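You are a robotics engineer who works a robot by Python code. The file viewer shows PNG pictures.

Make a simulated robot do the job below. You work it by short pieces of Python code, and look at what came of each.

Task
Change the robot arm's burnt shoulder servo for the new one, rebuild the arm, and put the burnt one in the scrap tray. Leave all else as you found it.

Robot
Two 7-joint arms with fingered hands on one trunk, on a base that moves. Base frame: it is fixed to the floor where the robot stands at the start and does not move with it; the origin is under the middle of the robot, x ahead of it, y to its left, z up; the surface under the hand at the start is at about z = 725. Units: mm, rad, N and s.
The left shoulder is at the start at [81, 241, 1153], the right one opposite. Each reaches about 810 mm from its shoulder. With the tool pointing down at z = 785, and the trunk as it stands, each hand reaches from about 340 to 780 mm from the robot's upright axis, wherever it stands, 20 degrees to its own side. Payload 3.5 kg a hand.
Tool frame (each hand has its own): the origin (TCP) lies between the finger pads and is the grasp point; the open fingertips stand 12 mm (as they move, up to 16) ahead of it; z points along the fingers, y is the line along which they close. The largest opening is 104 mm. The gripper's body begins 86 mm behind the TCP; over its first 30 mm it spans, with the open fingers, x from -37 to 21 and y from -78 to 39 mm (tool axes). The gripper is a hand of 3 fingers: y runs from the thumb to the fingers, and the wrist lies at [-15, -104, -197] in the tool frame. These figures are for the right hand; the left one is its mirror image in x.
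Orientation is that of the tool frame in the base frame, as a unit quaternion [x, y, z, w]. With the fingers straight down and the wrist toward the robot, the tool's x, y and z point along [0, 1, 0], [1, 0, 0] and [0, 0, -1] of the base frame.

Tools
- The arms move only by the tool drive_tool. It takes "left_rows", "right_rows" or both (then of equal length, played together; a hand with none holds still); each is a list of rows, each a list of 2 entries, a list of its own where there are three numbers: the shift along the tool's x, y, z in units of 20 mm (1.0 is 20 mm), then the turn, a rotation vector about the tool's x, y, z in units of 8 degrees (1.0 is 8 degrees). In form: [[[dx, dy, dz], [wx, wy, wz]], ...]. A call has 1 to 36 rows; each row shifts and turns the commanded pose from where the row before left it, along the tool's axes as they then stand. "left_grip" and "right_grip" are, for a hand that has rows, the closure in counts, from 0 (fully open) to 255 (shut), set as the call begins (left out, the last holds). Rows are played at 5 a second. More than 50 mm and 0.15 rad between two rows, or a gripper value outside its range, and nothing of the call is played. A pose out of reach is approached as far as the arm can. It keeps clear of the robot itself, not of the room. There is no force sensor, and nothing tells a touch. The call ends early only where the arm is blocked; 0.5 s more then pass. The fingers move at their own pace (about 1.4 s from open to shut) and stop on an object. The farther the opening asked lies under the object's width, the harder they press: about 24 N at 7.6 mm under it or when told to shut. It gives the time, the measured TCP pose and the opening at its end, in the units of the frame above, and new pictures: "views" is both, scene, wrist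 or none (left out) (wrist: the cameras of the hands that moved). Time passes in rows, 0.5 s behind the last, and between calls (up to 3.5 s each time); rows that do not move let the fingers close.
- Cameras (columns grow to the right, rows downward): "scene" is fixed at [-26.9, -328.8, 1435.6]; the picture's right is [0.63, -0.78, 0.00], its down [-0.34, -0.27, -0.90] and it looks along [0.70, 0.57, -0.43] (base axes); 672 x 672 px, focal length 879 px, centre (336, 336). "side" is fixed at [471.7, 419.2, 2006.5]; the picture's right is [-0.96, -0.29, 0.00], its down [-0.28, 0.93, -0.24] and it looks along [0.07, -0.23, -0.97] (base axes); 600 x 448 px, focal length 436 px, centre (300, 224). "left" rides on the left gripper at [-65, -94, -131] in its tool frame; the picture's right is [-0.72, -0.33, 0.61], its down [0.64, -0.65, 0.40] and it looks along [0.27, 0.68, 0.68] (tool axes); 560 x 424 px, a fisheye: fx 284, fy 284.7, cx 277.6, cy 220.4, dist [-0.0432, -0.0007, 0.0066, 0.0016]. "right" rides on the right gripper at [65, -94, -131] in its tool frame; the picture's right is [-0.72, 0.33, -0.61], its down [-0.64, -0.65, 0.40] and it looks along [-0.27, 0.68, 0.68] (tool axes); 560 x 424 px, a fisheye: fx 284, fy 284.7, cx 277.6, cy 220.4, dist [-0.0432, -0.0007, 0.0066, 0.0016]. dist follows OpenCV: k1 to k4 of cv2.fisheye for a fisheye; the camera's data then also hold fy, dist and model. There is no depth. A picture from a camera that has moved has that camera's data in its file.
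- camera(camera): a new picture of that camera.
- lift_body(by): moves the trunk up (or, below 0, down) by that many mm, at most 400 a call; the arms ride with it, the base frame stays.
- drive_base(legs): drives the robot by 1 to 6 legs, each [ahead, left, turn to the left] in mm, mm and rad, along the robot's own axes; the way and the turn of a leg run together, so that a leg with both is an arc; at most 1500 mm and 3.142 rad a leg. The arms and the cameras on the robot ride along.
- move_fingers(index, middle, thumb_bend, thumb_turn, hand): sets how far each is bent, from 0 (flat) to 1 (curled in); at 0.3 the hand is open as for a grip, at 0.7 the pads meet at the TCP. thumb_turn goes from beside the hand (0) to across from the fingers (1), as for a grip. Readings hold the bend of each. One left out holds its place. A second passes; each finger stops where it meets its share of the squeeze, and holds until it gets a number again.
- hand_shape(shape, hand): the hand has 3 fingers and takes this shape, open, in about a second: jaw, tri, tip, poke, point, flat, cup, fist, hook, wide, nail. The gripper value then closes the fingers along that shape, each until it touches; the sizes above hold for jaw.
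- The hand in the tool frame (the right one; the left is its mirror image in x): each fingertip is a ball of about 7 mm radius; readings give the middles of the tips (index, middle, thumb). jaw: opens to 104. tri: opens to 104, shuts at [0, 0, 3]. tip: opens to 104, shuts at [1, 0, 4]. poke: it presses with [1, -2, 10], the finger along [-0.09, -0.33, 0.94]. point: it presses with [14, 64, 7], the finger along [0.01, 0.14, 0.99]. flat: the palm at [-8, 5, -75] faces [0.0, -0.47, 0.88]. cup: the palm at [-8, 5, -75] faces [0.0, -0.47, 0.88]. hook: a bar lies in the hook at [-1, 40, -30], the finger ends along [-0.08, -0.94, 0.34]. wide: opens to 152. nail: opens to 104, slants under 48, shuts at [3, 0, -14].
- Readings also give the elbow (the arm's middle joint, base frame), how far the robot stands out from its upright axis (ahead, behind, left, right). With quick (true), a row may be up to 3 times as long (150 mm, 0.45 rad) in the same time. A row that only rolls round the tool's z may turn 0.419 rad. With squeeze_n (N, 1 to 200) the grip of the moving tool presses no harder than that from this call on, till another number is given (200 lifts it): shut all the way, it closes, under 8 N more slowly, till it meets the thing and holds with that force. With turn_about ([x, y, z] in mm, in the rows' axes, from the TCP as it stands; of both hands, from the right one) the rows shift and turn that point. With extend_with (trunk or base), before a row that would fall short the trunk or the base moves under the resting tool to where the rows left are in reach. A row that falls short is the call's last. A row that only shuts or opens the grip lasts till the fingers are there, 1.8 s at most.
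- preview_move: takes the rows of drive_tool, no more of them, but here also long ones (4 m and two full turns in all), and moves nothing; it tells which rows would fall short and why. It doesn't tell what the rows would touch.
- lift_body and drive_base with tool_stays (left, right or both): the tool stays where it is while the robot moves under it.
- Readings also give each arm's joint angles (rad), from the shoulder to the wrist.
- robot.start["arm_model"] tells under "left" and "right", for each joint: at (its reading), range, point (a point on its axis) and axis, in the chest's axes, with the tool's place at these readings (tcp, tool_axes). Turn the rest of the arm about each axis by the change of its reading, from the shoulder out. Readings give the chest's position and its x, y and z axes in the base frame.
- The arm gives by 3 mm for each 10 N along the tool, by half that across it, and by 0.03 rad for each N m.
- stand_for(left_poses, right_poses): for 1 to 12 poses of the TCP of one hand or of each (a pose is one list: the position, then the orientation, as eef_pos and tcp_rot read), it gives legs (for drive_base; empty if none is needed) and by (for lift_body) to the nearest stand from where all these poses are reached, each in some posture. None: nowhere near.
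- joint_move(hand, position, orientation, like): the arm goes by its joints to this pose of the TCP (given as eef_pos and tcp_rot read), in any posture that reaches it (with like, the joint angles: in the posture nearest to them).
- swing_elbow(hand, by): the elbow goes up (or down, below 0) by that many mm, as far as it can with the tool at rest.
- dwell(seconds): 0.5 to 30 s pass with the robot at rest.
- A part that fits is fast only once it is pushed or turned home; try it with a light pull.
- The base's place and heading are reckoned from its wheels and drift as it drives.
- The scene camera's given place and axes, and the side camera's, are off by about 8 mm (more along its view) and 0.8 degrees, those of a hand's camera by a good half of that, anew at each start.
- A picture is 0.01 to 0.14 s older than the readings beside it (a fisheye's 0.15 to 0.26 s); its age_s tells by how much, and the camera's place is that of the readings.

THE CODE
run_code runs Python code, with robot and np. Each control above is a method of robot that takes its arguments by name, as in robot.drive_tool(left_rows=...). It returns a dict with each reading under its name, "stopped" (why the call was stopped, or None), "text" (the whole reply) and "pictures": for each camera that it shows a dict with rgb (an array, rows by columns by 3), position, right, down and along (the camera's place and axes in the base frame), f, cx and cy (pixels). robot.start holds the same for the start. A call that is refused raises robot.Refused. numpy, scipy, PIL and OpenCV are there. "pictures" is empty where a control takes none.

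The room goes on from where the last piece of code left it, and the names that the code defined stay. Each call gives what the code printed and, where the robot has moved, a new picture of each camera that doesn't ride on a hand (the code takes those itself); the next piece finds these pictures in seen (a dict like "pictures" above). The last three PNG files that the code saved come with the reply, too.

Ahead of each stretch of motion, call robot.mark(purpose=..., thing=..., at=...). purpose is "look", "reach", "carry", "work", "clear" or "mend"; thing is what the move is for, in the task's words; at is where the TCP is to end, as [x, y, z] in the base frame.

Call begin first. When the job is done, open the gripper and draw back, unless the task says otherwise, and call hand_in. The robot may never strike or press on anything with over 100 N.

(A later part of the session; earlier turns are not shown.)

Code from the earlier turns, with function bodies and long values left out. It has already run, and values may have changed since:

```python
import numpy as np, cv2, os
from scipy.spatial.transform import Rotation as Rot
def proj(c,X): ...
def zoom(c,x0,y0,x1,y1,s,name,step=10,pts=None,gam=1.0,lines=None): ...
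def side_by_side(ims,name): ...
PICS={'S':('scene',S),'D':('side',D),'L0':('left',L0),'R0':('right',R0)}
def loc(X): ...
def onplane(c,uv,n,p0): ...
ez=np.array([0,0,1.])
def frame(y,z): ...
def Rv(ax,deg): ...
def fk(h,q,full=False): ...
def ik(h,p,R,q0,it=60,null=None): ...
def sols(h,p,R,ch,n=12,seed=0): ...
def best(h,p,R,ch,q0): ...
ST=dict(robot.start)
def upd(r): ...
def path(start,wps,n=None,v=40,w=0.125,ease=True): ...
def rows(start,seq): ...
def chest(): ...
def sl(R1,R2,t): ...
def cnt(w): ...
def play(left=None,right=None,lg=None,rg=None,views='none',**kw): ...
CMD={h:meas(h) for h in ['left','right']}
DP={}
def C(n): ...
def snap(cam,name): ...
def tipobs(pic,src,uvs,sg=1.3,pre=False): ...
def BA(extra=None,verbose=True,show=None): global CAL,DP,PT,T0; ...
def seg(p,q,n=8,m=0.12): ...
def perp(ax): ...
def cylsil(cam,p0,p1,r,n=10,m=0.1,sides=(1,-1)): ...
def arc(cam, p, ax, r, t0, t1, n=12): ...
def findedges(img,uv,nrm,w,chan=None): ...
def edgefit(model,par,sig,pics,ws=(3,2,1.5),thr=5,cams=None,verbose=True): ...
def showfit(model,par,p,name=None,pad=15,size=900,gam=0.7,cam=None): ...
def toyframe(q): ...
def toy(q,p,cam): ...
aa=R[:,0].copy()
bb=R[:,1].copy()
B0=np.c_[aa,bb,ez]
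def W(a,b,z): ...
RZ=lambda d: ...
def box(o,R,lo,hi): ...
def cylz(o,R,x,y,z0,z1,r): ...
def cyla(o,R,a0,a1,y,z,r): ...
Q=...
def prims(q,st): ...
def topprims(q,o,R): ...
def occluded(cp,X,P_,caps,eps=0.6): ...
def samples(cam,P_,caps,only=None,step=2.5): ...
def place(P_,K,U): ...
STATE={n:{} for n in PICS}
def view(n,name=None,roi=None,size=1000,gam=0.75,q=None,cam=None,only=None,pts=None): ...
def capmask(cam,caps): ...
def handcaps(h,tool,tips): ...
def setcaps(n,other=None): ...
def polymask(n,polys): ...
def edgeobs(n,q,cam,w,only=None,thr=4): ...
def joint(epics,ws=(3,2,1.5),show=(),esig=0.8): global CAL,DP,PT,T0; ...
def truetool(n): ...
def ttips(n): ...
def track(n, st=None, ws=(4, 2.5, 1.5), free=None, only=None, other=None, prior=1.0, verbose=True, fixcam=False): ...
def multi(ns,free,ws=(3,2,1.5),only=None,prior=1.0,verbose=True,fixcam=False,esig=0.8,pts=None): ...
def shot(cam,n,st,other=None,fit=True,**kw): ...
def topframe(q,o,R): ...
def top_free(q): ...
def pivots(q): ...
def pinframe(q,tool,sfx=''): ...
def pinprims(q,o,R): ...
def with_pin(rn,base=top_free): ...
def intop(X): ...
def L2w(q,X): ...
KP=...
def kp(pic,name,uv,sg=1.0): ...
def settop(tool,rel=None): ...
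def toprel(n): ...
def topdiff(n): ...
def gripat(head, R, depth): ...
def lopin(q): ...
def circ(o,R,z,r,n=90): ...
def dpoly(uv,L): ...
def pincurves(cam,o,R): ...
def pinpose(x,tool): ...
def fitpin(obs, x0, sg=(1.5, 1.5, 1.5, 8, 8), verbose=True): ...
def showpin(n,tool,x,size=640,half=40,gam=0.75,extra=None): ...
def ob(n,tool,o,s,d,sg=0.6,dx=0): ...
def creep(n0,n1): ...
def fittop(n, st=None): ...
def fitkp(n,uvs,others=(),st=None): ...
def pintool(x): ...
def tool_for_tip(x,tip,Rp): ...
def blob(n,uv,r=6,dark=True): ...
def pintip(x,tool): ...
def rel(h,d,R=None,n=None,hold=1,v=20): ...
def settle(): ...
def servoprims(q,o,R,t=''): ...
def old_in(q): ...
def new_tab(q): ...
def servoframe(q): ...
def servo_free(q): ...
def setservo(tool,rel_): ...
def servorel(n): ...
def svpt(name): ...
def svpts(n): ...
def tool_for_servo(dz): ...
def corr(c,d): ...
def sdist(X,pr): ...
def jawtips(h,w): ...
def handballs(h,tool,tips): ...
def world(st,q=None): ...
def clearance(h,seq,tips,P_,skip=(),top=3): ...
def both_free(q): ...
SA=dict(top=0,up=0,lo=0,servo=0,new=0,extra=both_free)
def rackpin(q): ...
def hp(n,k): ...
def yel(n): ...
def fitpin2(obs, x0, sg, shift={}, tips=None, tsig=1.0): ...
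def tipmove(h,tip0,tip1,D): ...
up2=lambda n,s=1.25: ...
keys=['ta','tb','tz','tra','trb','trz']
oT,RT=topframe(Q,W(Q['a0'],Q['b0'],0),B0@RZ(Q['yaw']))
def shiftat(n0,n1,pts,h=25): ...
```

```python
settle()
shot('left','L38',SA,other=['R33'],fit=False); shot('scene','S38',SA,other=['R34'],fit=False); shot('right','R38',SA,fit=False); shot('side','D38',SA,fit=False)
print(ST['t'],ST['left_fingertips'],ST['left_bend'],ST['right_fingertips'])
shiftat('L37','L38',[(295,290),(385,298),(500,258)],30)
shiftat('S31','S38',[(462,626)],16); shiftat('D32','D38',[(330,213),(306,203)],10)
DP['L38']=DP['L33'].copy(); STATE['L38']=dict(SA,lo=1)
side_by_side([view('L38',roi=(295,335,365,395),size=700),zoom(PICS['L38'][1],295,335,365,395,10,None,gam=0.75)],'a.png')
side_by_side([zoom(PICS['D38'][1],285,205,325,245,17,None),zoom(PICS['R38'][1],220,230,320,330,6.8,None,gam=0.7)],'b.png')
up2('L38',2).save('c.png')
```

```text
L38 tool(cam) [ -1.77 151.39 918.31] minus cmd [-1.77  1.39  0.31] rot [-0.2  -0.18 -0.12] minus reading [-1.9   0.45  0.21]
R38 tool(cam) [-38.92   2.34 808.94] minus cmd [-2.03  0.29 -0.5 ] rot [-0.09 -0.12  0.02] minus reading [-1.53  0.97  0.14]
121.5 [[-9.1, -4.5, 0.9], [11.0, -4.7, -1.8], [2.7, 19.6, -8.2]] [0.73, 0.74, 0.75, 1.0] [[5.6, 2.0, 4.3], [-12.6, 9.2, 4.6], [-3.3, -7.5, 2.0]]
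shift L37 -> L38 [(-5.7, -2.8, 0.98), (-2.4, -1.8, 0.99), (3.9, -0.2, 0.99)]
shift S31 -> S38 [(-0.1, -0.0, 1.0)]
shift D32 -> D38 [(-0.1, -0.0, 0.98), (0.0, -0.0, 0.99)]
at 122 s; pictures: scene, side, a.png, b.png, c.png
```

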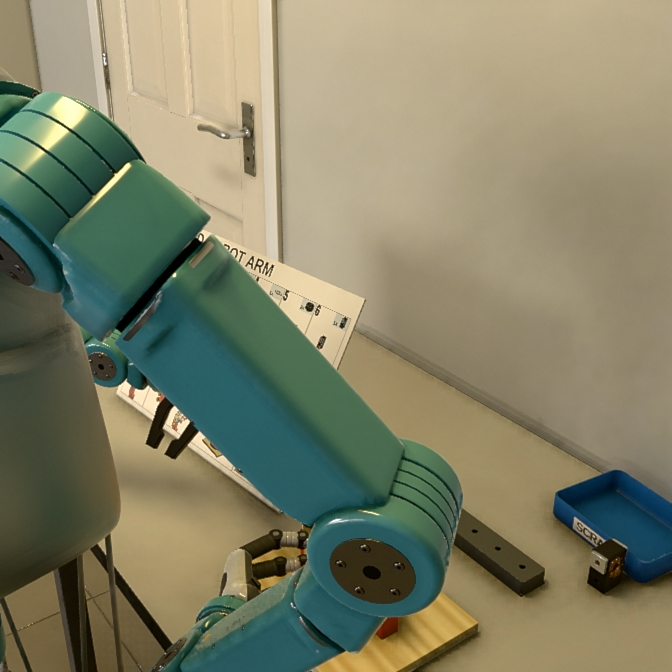

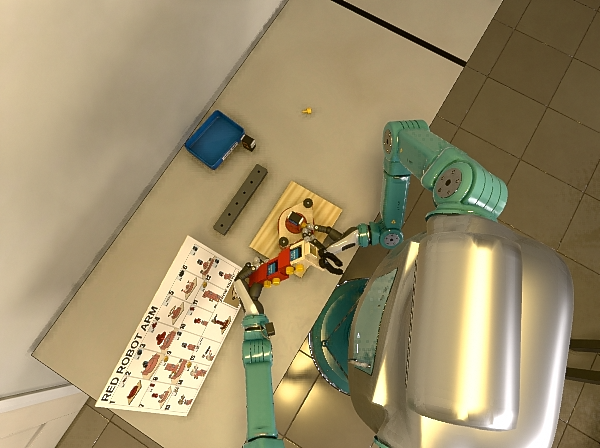

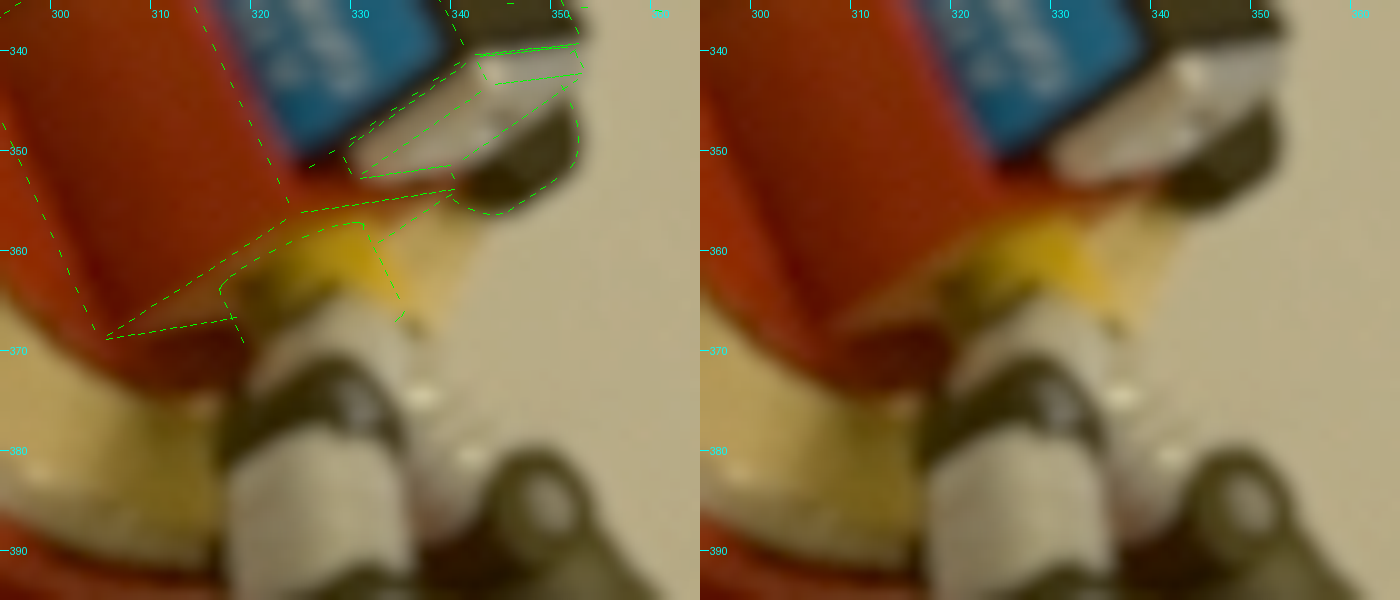

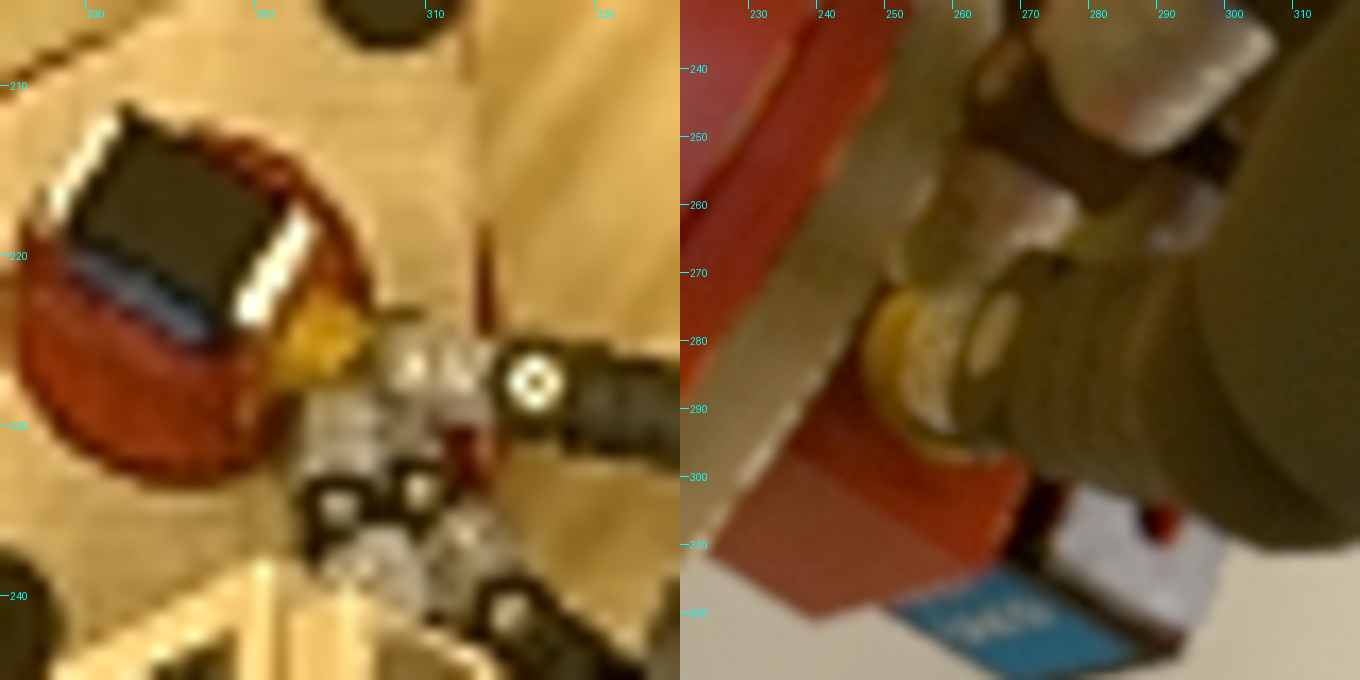

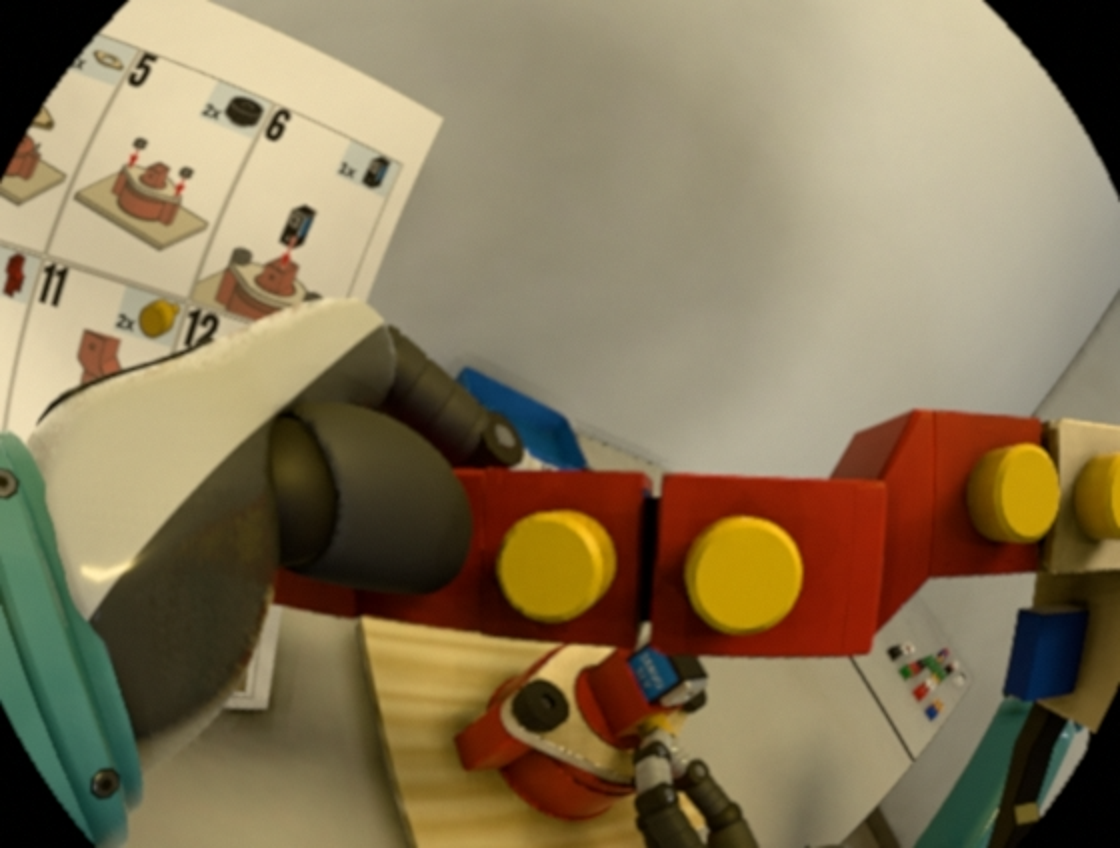

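```python
FT3=dict(ta=3,tb=3,tz=3,tra=3,trb=3,trz=3)
SA['lo']=1
def topextra(o,R):
    return {'slant':box(o,R,(-19.7,-10,971),(19.7,24,985)),'wsock':box(o,R,(-20.5,-1.9,985),(20.5,30,1014)),'wfork':box(o,R,(-24.1,-1.9,1015),(24.1,30,1057)),
            'brack':box(o,R,(-25,-45,1057),(25,30,1065)),'blue':box(o,R,(-12,-42,1035),(12,-15,1057)),'jaws':box(o,R,(-25,-110,1063),(25,-25,1076)),'cube':box(o,R,(-10,0,1065),(10,25,1100))}
def curtop(): return topframe(Q,W(Q['a0'],Q['b0'],0),B0@RZ(Q['yaw']))
multi(['L38','D38'],FT3,ws=(8,5,3,2)); TOP38=curtop(); TOPINL=toprel('L38')
print('axes',(B0.T@TOP38[1]).round(2),'tips in top',[intop(t).round(1) for t in ttips('L38')])
def wire(P_,cam):
    L=[]
    for ty,c,R,h in P_.values():
        if ty!='box': continue
        for ax in range(3):
            for s1 in(-1,1):
                for s2 in(-1,1):
                    v=np.zeros((6,3)); v[:,ax]=np.linspace(-1,1,6); v[:,(ax+1)%3]=s1; v[:,(ax+2)%3]=s2; L.append(proj(cam,c+(v*h)@R.T))
    return L
side_by_side([zoom(PICS['D38'][1],225,220,350,320,6,None,lines=wire(topextra(*TOP38),C('D38'))),zoom(PICS['L38'][1],400,170,560,424,2.4,None,step=20,lines=wire(topextra(*TOP38),C('L38')))],'a.png')
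GT=np.array([0,3,978.]); 
def rgrip(top,phi=8,back=0):
    o,R=top; Rg=R@Rv([1,0,0],-phi)@frame([1,0,0],[0,1,0]); return o+R@GT-Rg[:,2]*(3.5+back),Rg
def ltool(top): o,R=top; Rl=R@TOPINL[1].T; return o-Rl@TOPINL[0],Rl
def mktop(pos,psi,lean,tilt):
    R=B0@Rv([0,0,1],psi)@Rv([0,1,0],tilt)@Rv([1,0,0],lean); return W(*pos)-R@GT,R
print('now',loc(TOP38[0]+TOP38[1]@GT),Rot.from_matrix(B0.T@TOP38[1]).as_euler('ZYX',degrees=True))
ch=chest(); print('chest',loc(ch[0]))
for pos,psi,lean,tilt in [((40,30,1040),-35,25,15),((60,20,1040),-45,25,15),((60,20,1040),-25,25,15),((60,20,1060),-35,35,20)]:
    tp_=mktop(pos,psi,lean,tilt); pl,Rl=ltool(tp_); pr,Rr=rgrip(tp_); print('--',pos,psi,lean,tilt,'L',loc(pl).round(),'turn',round(np.degrees(Rot.from_matrix(Rl@CMD['left'][1].T).magnitude())))
    for d in(0,100):
        q,mg,el=best('left',pl-tp_[1][:,0]*d,Rl,ch,ST['left_joint angles']); print('  left',d,q,round(mg,2),'el',el.round(),'wr',loc(pl-tp_[1][:,0]*d+Rl@[15,-104,-197]).round())
    for s_ in sols('right',pr,Rr,ch,n=8)[:3]: print('  right',s_[0],round(s_[1],2),'el',loc(s_[2]).round(),'wr',loc(s_[3]).round())
home=(W(Q['a0'],Q['b0'],0),B0@RZ(Q['yaw']))
for s_ in sols('right',*rgrip(home),ch,n=8)[:3]: print('home right',s_[0],round(s_[1],2),'el',loc(s_[2]).round(),'wr',loc(s_[3]).round())
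```

```text
L38 TCP [ -0.08 149.43 917.11] -cmd [-0.08 -0.57 -0.89] rot-cmd(loc) [ 0.04 -0.16 -0.43] dp [ 0.04 -0.58  3.02] sd [0.4  0.41 0.33] n 446
{'ta': '9.35±0.27', 'tb': '219.42±0.38', 'tz': '57.10±0.44', 'tra': '57.04±0.15', 'trb': '-6.13±0.22', 'trz': '-63.85±0.44'} median res 0.50 px
axes [[ 0.48  0.7  -0.53]
 [-0.79  0.08 -0.61]
 [-0.39  0.71  0.59]] tips in top [array([ 40.9,   2.4, 911.1]), array([ 43.5, -11. , 896. ]), array([ 47.9,  13. , 885.8])]
now [-59.33 138.13 981.4 ] [-58.47  22.78  50.56]
chest [-376.31  134.72 1285.2 ]
-- (40, 30, 1040) -35 25 15 L [ 77.  39. 961.] turn 40
  left 0 [ 0.11 -0.3  -0.65  1.27  0.83  0.04  0.86] 0.11 el [-360.  279. 1001.] wr [-114.  155.  949.]
  left 100 [-0.19 -0.13 -0.62  1.76  0.44 -0.14  1.2 ] 0.27 el [-456.  305.  991.] wr [-193.  210.  975.]
  right [ 0.03  0.93 -1.    2.19 -1.33 -1.13 -2.47] 0.33 el [-232. -312. 1085.] wr [-166.  -55.  996.]
  right [-0.29  0.72 -0.58  2.19  1.7   0.81  0.6 ] 0.33 el [-309. -289. 1053.] wr [-166.  -55.  996.]
  right [-0.51 -0.14  0.07  2.19  1.81 -0.15  0.08] 0.26 el [-443.  -90. 1018.] wr [-166.  -55.  996.]
-- (60, 20, 1040) -45 25 15 L [ 98.  23. 961.] turn 33
  left 0 [ 0.41 -0.16 -0.93  1.12  1.05  0.09  1.04] 0.24 el [-290.  332. 1012.] wr [-70. 169. 949.]
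  left 100 [ 0.09  0.02 -0.73  1.65  0.69 -0.18  1.24] 0.42 el [-388.  365.  982.] wr [-138.  238.  975.]
  right [-0.02  0.79 -0.88  2.15 -1.3  -1.19 -2.6 ] 0.36 el [-249. -286. 1055.] wr [-157.  -28.  996.]
  right [-0.29  0.52 -0.49  2.15  1.72  0.83  0.45] 0.36 el [-332. -245. 1024.] wr [-157.  -28.  996.]
  right [-0.45 -0.34  0.11  2.15  1.87 -0.13 -0.14] 0.06 el [-436.  -29. 1023.] wr [-157.  -28.  996.]
-- (60, 20, 1040) -25 25 15 L [ 95.  36. 961.] turn 48
  left 0 [ 0.22 -0.3  -0.85  1.14  1.4   0.4   0.45] 0.1 el [-332.  281. 1008.] wr [-113.  116.  949.]
  left 100 [-0.32 -0.36 -0.57  1.66  0.52 -0.    0.88] 0.04 el [-467.  235. 1018.] wr [-201.  157.  975.]
  right [ 0.05  1.07 -0.93  2.12 -1.39 -0.91 -2.23] 0.39 el [-220. -334. 1117.] wr [-128.  -99.  996.]
  right [-0.42  0.09  0.11  2.12  1.73 -0.23  0.38] 0.39 el [-402. -152. 1006.] wr [-128.  -99.  996.]
  right [-0.19  0.93 -0.6   2.12  1.68  0.71  0.87] 0.39 el [-266. -324. 1090.] wr [-128.  -99.  996.]
-- (60, 20, 1060) -35 35 20 L [100.  42. 984.] turn 32
  left 0 [ 0.17 -0.32 -0.61  1.36  0.13 -0.18  1.38] 0.08 el [-342.  279. 1006.] wr [-85. 167. 991.]
  left 100 [-0.05 -0.09 -0.67  1.86  0.05 -0.38  1.53] 0.31 el [-418.  327.  984.] wr [-162.  221. 1025.]
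  right [ 0.01  0.86 -0.89  2.15 -1.36 -1.12 -2.32] 0.36 el [-239. -299. 1069.] wr [-148.  -44.  997.]
  right [-0.27  0.6  -0.49  2.15  1.65  0.77  0.76] 0.36 el [-318. -263. 1034.] wr [-148.  -44.  997.]
  right [-0.43 -0.25  0.12  2.15  1.91 -0.19  0.09] 0.15 el [-428.  -54. 1013.] wr [-148.  -44.  997.]
home right [ 0.16  1.33 -1.09  1.98 -2.02 -0.64 -1.93] 0.53 el [-205. -366. 1190.] wr [-104. -197.  991.]
home right [-0.4   0.22  0.36  1.98  1.76 -0.9   0.03] 0.53 el [-383. -195. 1012.] wr [-104. -197.  991.]
home right [ 0.16  1.34 -1.1   1.98  1.13  0.64  1.21] 0.53 el [-204. -366. 1190.] wr [-104. -197.  991.]
at 122 s; pictures: a.png
```

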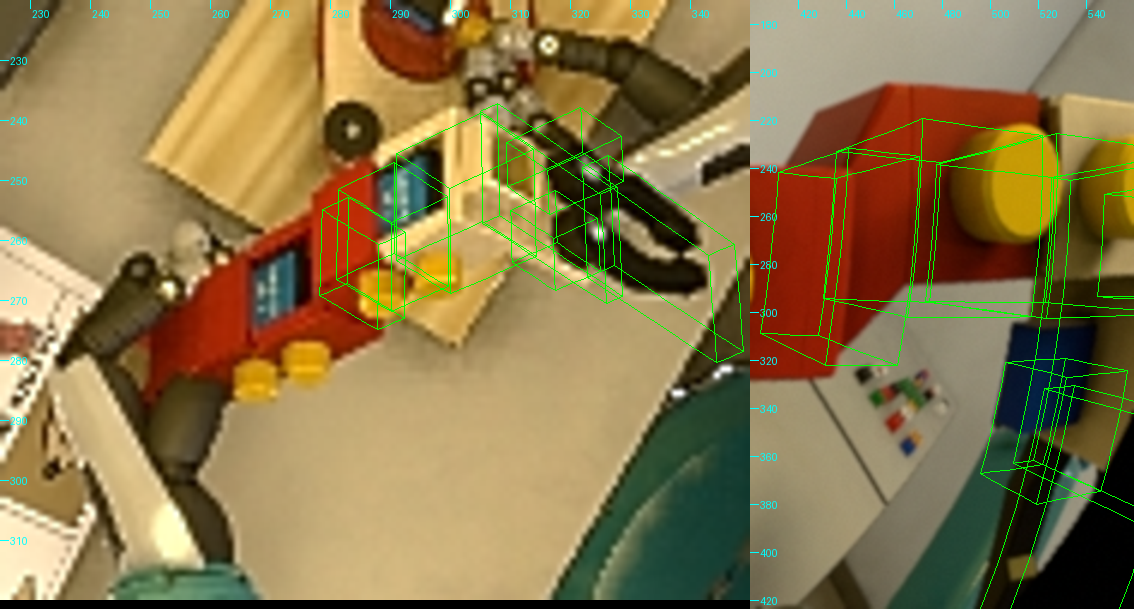

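```python
side_by_side([zoom(PICS['L34'][1],120,0,560,424,1.9,None,step=40),zoom(PICS['L38'][1],330,170,560,424,2.6,None,step=20)],'a.png')
im=zoom(PICS['L0'][1],0,0,560,424,1.2,None,step=40)
side_by_side([zoom(PICS['L4'][1],100,0,420,424,2,None,step=40),zoom(PICS['R4'][1],200,0,560,424,2,None,step=40)],'b.png')
Q.update(zip(keys,[Q[k] for k in keys])); view('L38','c.png',roi=(100,180,560,400),size=1380)
```

```text
at 122 s; pictures: a.png, b.png, c.png
```

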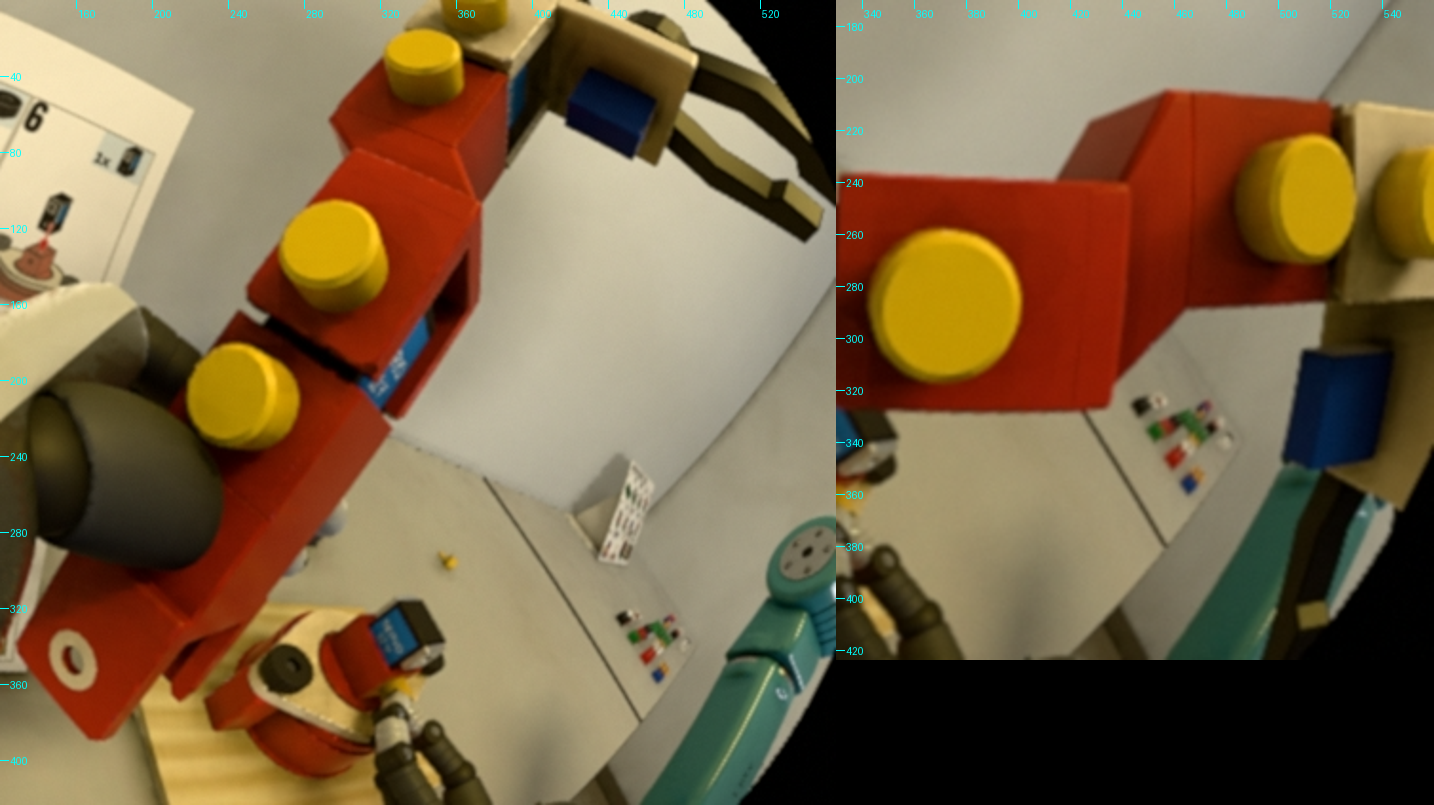

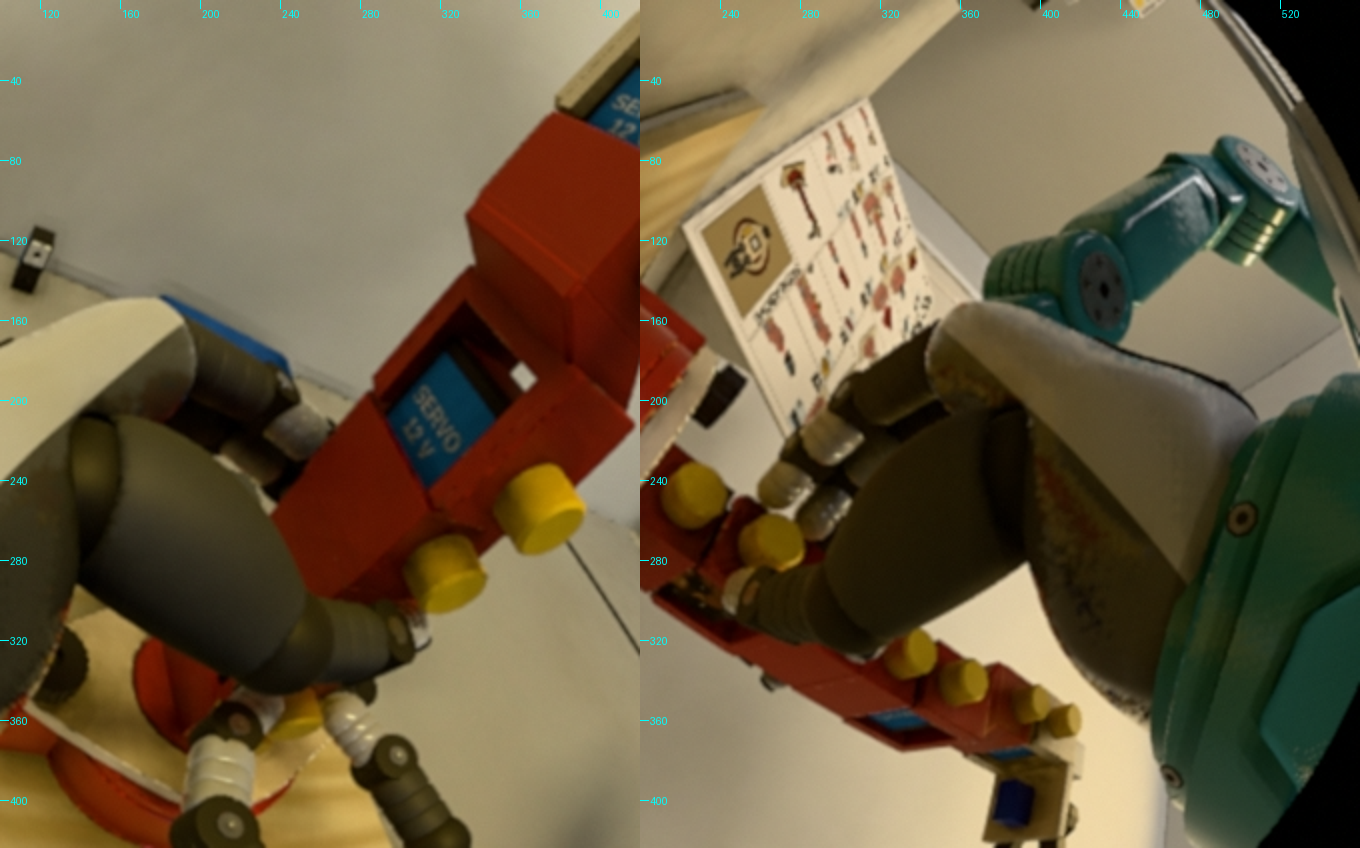

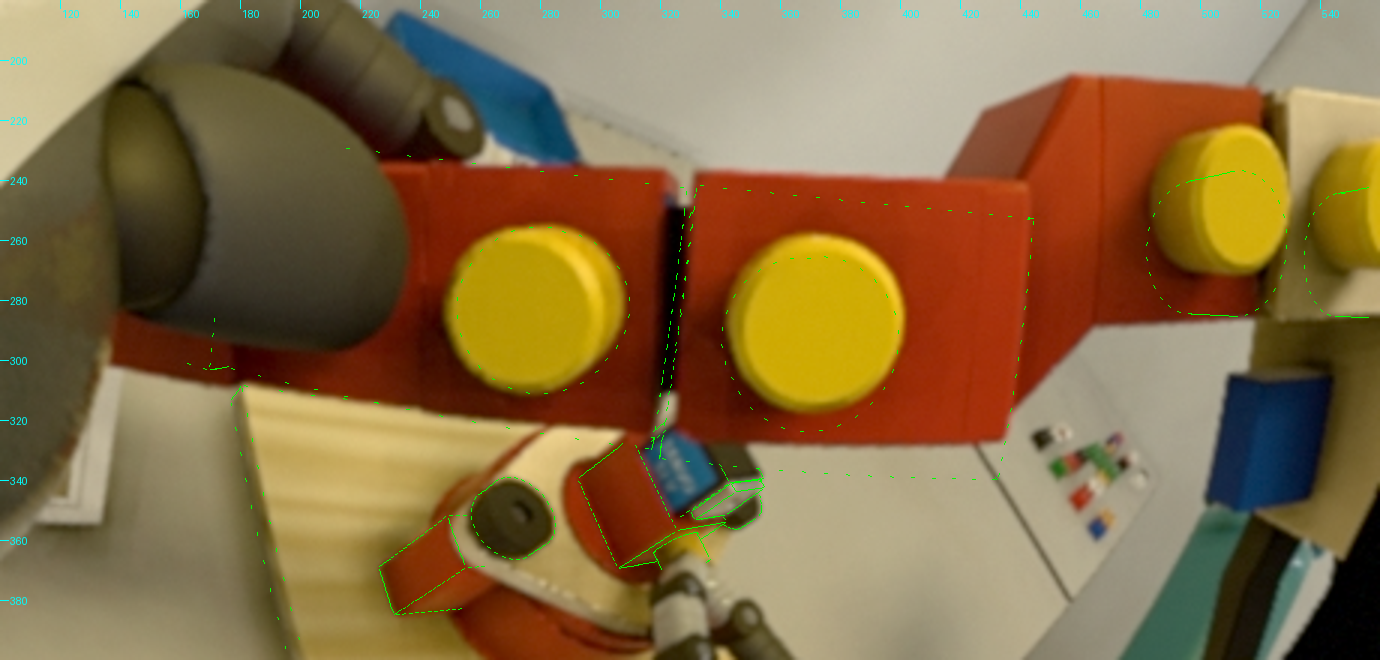

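```python
DP['L38']=DP['L33'].copy(); DP.pop('D38',None)
fitkp('L38',dict(elo=(274,283),eup=(372,287),wlo=(513,246.5)),others=[kp('D38',k,uv,1.5) for k,uv in dict(eloc=(267,284),eupc=(276,281),wloc=(289.7,269.2),wupc=(299.7,265.9)).items()])
multi(['L38','D38'],FT3,ws=(4,3,2,1.5),prior=0.5); TOP38=curtop(); TOPINL=toprel('L38')
print('axes',(B0.T@TOP38[1]).round(2),'tips in top',[intop(t).round(1) for t in ttips('L38')])
o,R=TOP38
for uv,af in [((458,205),-19.7),((467,205.5),-19.7),((464,288),-19.7),((439,314),-19.7),((442,241),-24.1),((434,326),-24.1),((521,210),-20.5),((517,286),-20.5),((505,345),-10),((510,305),-10)]:
    print(uv,intop(onplane(C('L38'),np.array(uv,float),R[:,0],o+R[:,0]*af)).round(1))
view('L38','c.png',roi=(100,180,560,400),size=1380)
zoom(PICS['D38'][1],225,220,350,320,8,'a.png',lines=wire(topextra(*TOP38),C('D38')))
```

```text
kp res [ 0.7 -0.3 -0.3  0.3 -0.4 -0.   0.6  1.5  0.   1.5 -0.2  0.8 -0.8  0.7]
L38 TCP [ -0.9  150.05 917.28] -cmd [-0.9   0.05 -0.72] rot-cmd(loc) [-0.07 -0.21 -0.21] dp [0.09 0.26 1.89] sd [0.24 0.26 0.26] n 493
{'ta': '5.88±0.20', 'tb': '220.55±0.32', 'tz': '55.59±0.30', 'tra': '53.83±0.10', 'trb': '-5.00±0.15', 'trz': '-61.94±0.31'} median res 0.42 px
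axes [[ 0.51  0.71 -0.49]
 [-0.78  0.14 -0.61]
 [-0.37  0.69  0.63]] tips in top [array([ 41.9,  -0. , 911.3]), array([ 44.1, -12.5, 895.5]), array([ 49.2,  11.9, 886.6])]
(458, 205) [-19.7  30.3 979.6]
(467, 205.5) [-19.7  30.3 984. ]
(464, 288) [-19.7  -1.3 983.3]
(439, 314) [-19.7 -10.9 973. ]
(442, 241) [-24.1  15.9 970.2]
(434, 326) [-24.1 -14.4 969.6]
(521, 210) [ -20.5   30.2 1014.3]
(517, 286) [ -20.5   -1.5 1012. ]
(505, 345) [ -10.   -30.1 1018.1]
(510, 305) [ -10.   -11.  1017.2]
at 122 s; pictures: c.png, a.png
```

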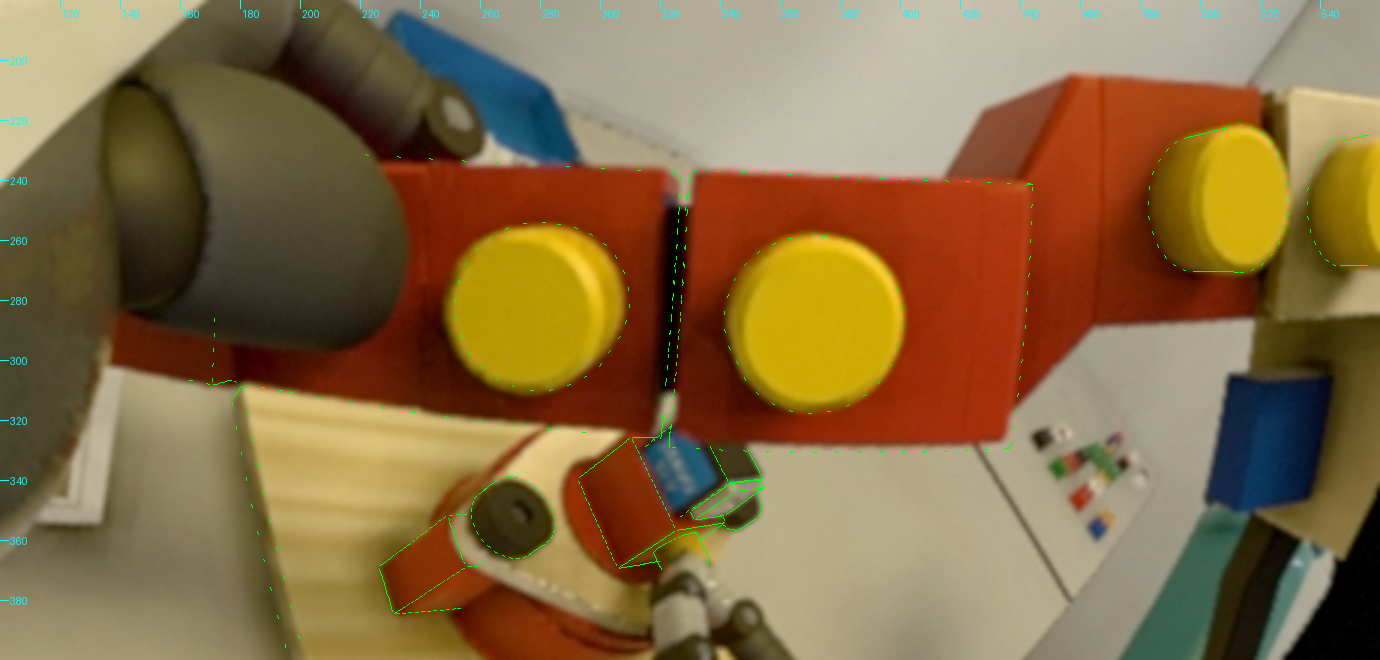

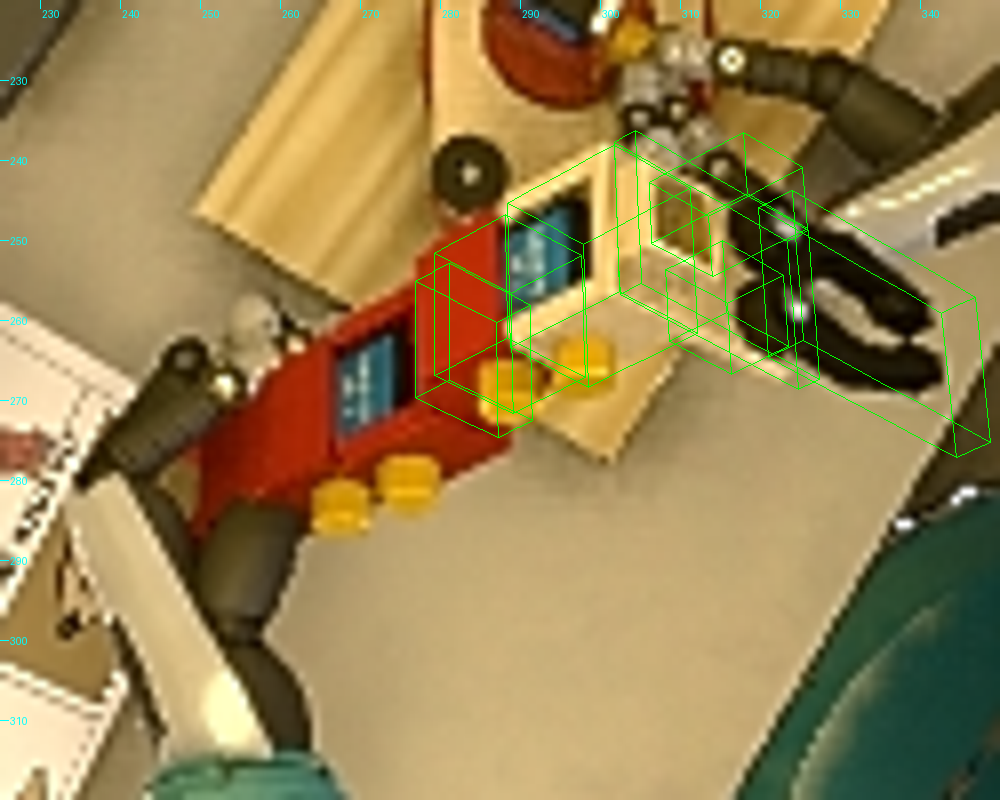

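```python
GT=np.array([0,7.5,978.])
def topextra(o,R):
    return {'slant':box(o,R,(-19.7,-10,971),(19.7,28,985)),'wsock':box(o,R,(-20.5,-1.9,985),(20.5,30,1014)),'wfork':box(o,R,(-24.1,-1.9,1015),(24.1,30,1057)),
            'brack':box(o,R,(-25,-45,1055),(25,30,1065)),'blue':box(o,R,(-12,-36,1018),(12,-11,1057)),'jaws':box(o,R,(-25,-105,1060),(25,-25,1076)),'cube':box(o,R,(-10,0,1065),(10,25,1100))}
def topall(top): return {**topprims(Q,*top),**topextra(*top)}
def topof(tool,rel_=None): rel_=rel_ or TOPINL; return tool[0]+tool[1]@rel_[0],tool[1]@rel_[1]
HO=mktop((60,20,1065),-45,27,15); LHO=ltool(HO); RPRE=rgrip(HO,10,back=75)
SV=dict(top=0,up=0,lo=1,servo=0,new=0,extra=servo_free)
def fkw(h,q): p,R=fk(h,q); return ch[0]+ch[1]@p,ch[1]@R
ch=chest(); qr=np.array(ST['right_joint angles'])
out1=(CMD['right'][0]-aa*35+ez*12-bb*6,CMD['right'][1])
q1,_=ik('right',ch[1].T@(out1[0]-ch[0]),ch[1].T@out1[1],qr)
q2,e=ik('right',ch[1].T@(RPRE[0]-ch[0]),ch[1].T@RPRE[1],[0.2,0.9,-1.3,2.15,-1.3,-1.2,-2.4]); print(q1,q2,e)
js=[fkw('right',q1+(q2-q1)*t) for t in np.linspace(0,1,9)]
for t in js: print(loc(t[0]).round(),(B0.T@t[1][:,2]).round(2),(B0.T@t[1][:,0]).round(2),'wr',loc(t[0]+t[1]@[-15,-104,-197]).round())
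print('left',loc(LHO[0]),'right pre',loc(RPRE[0]))
```

```text
[ 0.53  0.75 -2.15  1.67 -1.46 -1.54  0.82] [ 0.08  1.05 -1.24  2.27 -1.36 -1.5  -2.44] 2.880885564708481e-08
[-72.  -4. 821.] [ 1.   -0.03 -0.09] [-0.09  0.02 -1.  ] wr [-270. -102.  853.]
[-62. -13. 850.] [ 0.99 -0.09  0.11] [ 0.08 -0.26 -0.96] wr [-270.  -90.  868.]
[-52. -20. 880.] [ 0.95 -0.09  0.3 ] [ 0.21 -0.54 -0.82] wr [-267.  -81.  884.]
[-43. -25. 912.] [ 0.89 -0.02  0.46] [ 0.27 -0.77 -0.57] wr [-260.  -74.  901.]
[-34. -28. 943.] [0.82 0.1  0.56] [ 0.28 -0.93 -0.25] wr [-252.  -70.  919.]
[-25. -28. 972.] [0.77 0.25 0.59] [ 0.23 -0.97  0.1 ] wr [-242.  -69.  938.]
[-16. -28. 998.] [0.73 0.4  0.55] [ 0.15 -0.88  0.44] wr [-232.  -69.  958.]
[  -7.  -28. 1022.] [0.72 0.54 0.44] [ 0.06 -0.68  0.73] wr [-221.  -71.  979.]
[   3.  -29. 1043.] [0.73 0.62 0.28] [-0.03 -0.38  0.92] wr [-212.  -75. 1000.]
left [ 95.94  20.25 983.49] right pre [   2.72  -28.88 1042.83]
at 122 s; pictures: none, as the robot has not moved
```

```python
start2=(CMD['right'][0]+aa*2,CMD['right'][1])
sR=path(start2,[out1]+[(p,R) for p,R in js[1:-1]]+[RPRE],v=25,w=0.14); N=len(sR); print(N)
midL=(CMD['left'][0]*0.6+LHO[0]*0.4+ez*18,sl(CMD['left'][1],LHO[1],0.4))
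def smooth(start,wps,N):
    dense=path(start,wps,n=200,ease=False); s=np.arange(1,N+1)/N; s=s*s*(3-2*s); return [dense[min(199,max(0,int(round(x*200))-1))] for x in s]
sL=smooth(CMD['left'],[midL,LHO],N-4)+[LHO]*4
def pairdist(A,B):
    d=np.linalg.norm(A[0][:,None]-B[0][None],axis=2)-A[1][:,None]-B[1][None]; i,j=np.unravel_index(d.argmin(),d.shape); return round(float(d[i,j])),A[2][i],B[2][j]
Pw=world(SV); ltips=ST['left_fingertips']
def mind(B,P_):
    return min((round(float((sdist(B[0],pr)-B[1]).min())),k,B[2][int((sdist(B[0],pr)-B[1]).argmin())]) for k,pr in P_.items())
for i,(r_,l_) in enumerate(zip(sR,sL)):
    BR=handballs('right',r_,jawtips('right',72)); BL=handballs('left',l_,ltips); tp_=topof(l_)
    print(i,loc(r_[0]).round(),'world',mind(BR,Pw),'top',mind(BR,topall(tp_)),'hands',pairdist(BR,BL),'up in top',(tp_[1].T@ez).round(2))
pv=robot.preview_move(left_rows=rows(CMD['left'],sL),right_rows=rows(CMD['right'],sR)); print(pv['text'])
```

```text
25
0 [-43.   1. 811.] world (6, '_hous', 'index') top (116, 'jaws', 'palm') hands (125, 'middle', 'middle') up in top [-0.37  0.69  0.63]
1 [-64.  -2. 816.] world (20, 'table', 'cam') top (112, 'jaws', 'palm') hands (133, 'middle', 'middle') up in top [-0.37  0.68  0.63]
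2 [-72.  -4. 825.] world (28, '_hous', 'index') top (111, 'jaws', 'palm') hands (134, 'middle', 'middle') up in top [-0.36  0.68  0.64]
3 [-68.  -8. 836.] world (28, '_hous', 'index') top (114, 'jaws', 'palm') hands (131, 'middle', 'middle') up in top [-0.36  0.67  0.65]
4 [-62. -12. 847.] world (24, 'lo', 'index') top (118, 'jaws', 'palm') hands (128, 'middle', 'middle') up in top [-0.35  0.66  0.66]
5 [-59. -15. 859.] world (22, 'lo', 'index') top (120, 'jaws', 'wrist') hands (125, 'middle', 'middle') up in top [-0.34  0.65  0.68]
6 [-55. -18. 871.] world (16, 'hn', 'index') top (120, 'jaws', 'wrist') hands (121, 'middle', 'middle') up in top [-0.34  0.64  0.69]
7 [-51. -20. 883.] world (9, 'hn', 'index') top (116, 'jaws', 'thumb') hands (118, 'middle', 'middle') up in top [-0.33  0.63  0.71]
8 [-48. -22. 895.] world (9, 'hn', 'index') top (107, 'jaws', 'thumb') hands (113, 'middle', 'middle') up in top [-0.32  0.61  0.72]
9 [-44. -24. 907.] world (12, 'hn', 'index') top (96, 'jaws', 'thumb') hands (108, 'middle', 'middle') up in top [-0.31  0.6   0.74]
10 [-41. -26. 918.] world (15, 'hn', 'index') top (84, 'jaws', 'thumb') hands (103, 'middle', 'middle') up in top [-0.31  0.58  0.76]
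11 [-38. -27. 930.] world (20, 'hn', 'index') top (74, 'jaws', 'thumb') hands (98, 'middle', 'middle') up in top [-0.3   0.56  0.77]
12 [-34. -28. 942.] world (26, 'hn', 'index') top (66, 'jaws', 'thumb') hands (93, 'middle', 'middle') up in top [-0.29  0.54  0.79]
13 [-31. -28. 953.] world (35, 'hn', 'middle') top (62, 'jaws', 'thumb') hands (89, 'middle', 'middle') up in top [-0.28  0.52  0.81]
14 [-28. -28. 964.] world (41, 'hn', 'middle') top (61, 'jaws', 'thumb') hands (84, 'middle', 'middle') up in top [-0.28  0.5   0.82]
15 [-24. -28. 974.] world (49, 'hn', 'middle') top (62, 'jaws', 'thumb') hands (80, 'middle', 'middle') up in top [-0.27  0.48  0.83]
16 [-21. -28. 984.] world (60, 'sv', 'middle') top (63, 'jaws', 'thumb') hands (76, 'middle', 'middle') up in top [-0.27  0.47  0.84]
17 [-18. -28. 994.] world (72, 'sv', 'middle') top (63, 'jaws', 'thumb') hands (73, 'middle', 'middle') up in top [-0.26  0.46  0.85]
18 [ -14.  -28. 1003.] world (85, 'sv', 'middle') top (63, 'blue', 'thumb') hands (72, 'middle', 'middle') up in top [-0.26  0.45  0.86]
19 [ -11.  -28. 1012.] world (99, 'sv', 'middle') top (59, 'blue', 'thumb') hands (71, 'middle', 'middle') up in top [-0.26  0.44  0.86]
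20 [  -7.  -28. 1020.] world (113, 'sv', 'middle') top (55, 'blue', 'thumb') hands (72, 'middle', 'middle') up in top [-0.26  0.44  0.86]
21 [  -4.  -28. 1028.] world (127, 'sv', 'middle') top (51, 'blue', 'thumb') hands (75, 'middle', 'middle') up in top [-0.26  0.44  0.86]
22 [  -1.  -28. 1036.] world (142, 'sv', 'middle') top (47, 'blue', 'thumb') hands (77, 'middle', 'index') up in top [-0.26  0.44  0.86]
23 [   2.  -29. 1041.] world (153, 'sv', 'middle') top (41, 'blue', 'index') hands (80, 'middle', 'index') up in top [-0.26  0.44  0.86]
24 [   3.  -29. 1043.] world (156, 'sv', 'middle') top (39, 'blue', 'index') hands (81, 'middle', 'index') up in top [-0.26  0.44  0.86]
every row is in reach
left fingertips at the last pose, as now bent (base frame): [[672.0, 124.0, 991.0], [668.0, 124.0, 972.0], [682.0, 129.0, 979.0]]
right fingertips at the last pose, as now bent (base frame): [[571.0, 96.0, 1049.0], [578.0, 98.0, 1031.0], [567.0, 107.0, 1044.0]]
at 126 s; pictures: scene, side
```

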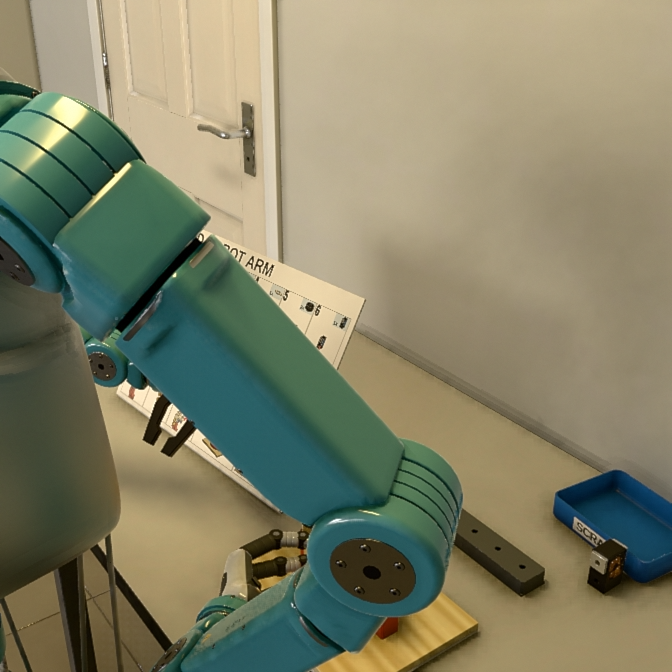

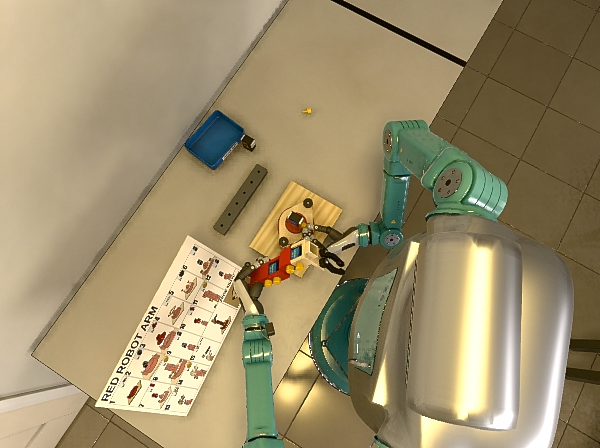

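```python
robot.mark(purpose='work',thing='lower shoulder pin',at=list(map(float,start2[0])))
p0,R0_=CMD['right']
play(right=[(p0+aa*1.2,R0_),(p0+aa*2.2,R0_),(p0+aa*2.2,R0_),(p0-aa*6+ez*1.5,R0_),(p0-aa*22+ez*6-bb*3,R0_)])
robot.mark(purpose='mend',thing='upper arm',at=list(map(float,RPRE[0])))
off=[0,0.6,1,1,0.7,0.3,0,0]
sR=path(CMD['right'],[(p-(aa*10+bb*10)*w_,R) for (p,R),w_ in zip(js[1:-1],off[1:])]+[RPRE],v=25,w=0.14); N=len(sR)
sL=smooth(CMD['left'],[midL,LHO],N-3)+[LHO]*3
play(left=sL,right=sR,rg=cnt(76)); settle()
shot('left','L39',SA,fit=False); shot('right','R39',SA,other=['L39'],fit=False); setcaps('L39',['R39']); shot('side','D39',SA,other=['L39','R39'],fit=False); shot('scene','S39',SA,other=['L39','R39'],fit=False)
settop(truetool('L39')); shiftat('L38','L39',[(285,283),(385,290),(500,248)],30)
side_by_side([view('L39',roi=(0,0,560,424),size=700),view('R39',roi=(0,0,560,424),size=700)],'a.png')
```

```text
t 127.3 stopped None
right loc [-58.53  -2.72 814.5 ] err(loc) [ 0.36 -1.77 -0.94] rot err deg [ 0.03 -0.14  0.03] w 0.0 tips [[5.6, 2.0, 4.3], [-11.0, 4.7, 3.5], [-0.6, -4.9, 1.8]] q [0.552, 0.73, -2.152, 1.632, -1.442, -1.525, 0.85] el [-159. -243. 1062.]
t 133.1 stopped None
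left loc [ 95.49  20.7  982.9 ] err(loc) [-0.45  0.45 -0.59] rot err deg [ 0.23  0.02 -0.12] w 0.2 tips [[-5.8, -6.3, 0.8], [9.4, -8.8, -2.4], [0.6, 17.7, -7.7]] q [0.747, 0.0, -1.445, 1.216, 1.932, 0.384, 0.618] el [-224.  393. 1052.]
right loc [   3.01  -31.6  1042.2 ] err(loc) [ 0.29 -2.72 -0.63] rot err deg [ 0.14 -0.16  0.06] w 75.1 tips [[6.2, 44.7, 4.0], [-10.5, 44.8, 3.8], [-0.5, -46.6, 2.8]] q [0.641, 1.059, -1.883, 2.267, -1.246, -1.777, -2.346] el [-152. -313. 1134.]
L39 tool(cam) [ 94.86  21.59 981.77] minus cmd [-1.08  1.34 -1.72] rot [ 0.14 -0.09 -0.14] minus reading [-0.66  0.99 -1.23]
R39 tool(cam) [   3.79  -32.03 1042.96] minus cmd [ 1.08 -3.15  0.13] rot [ 0.22 -0.39  0.06] minus reading [ 0.86 -0.31  0.76]
shift L38 -> L39 [(7.4, 4.7, 0.98), (7.0, 5.2, 0.99), (7.4, 3.3, 0.98)]
at 134 s; pictures: scene, side, a.png
```

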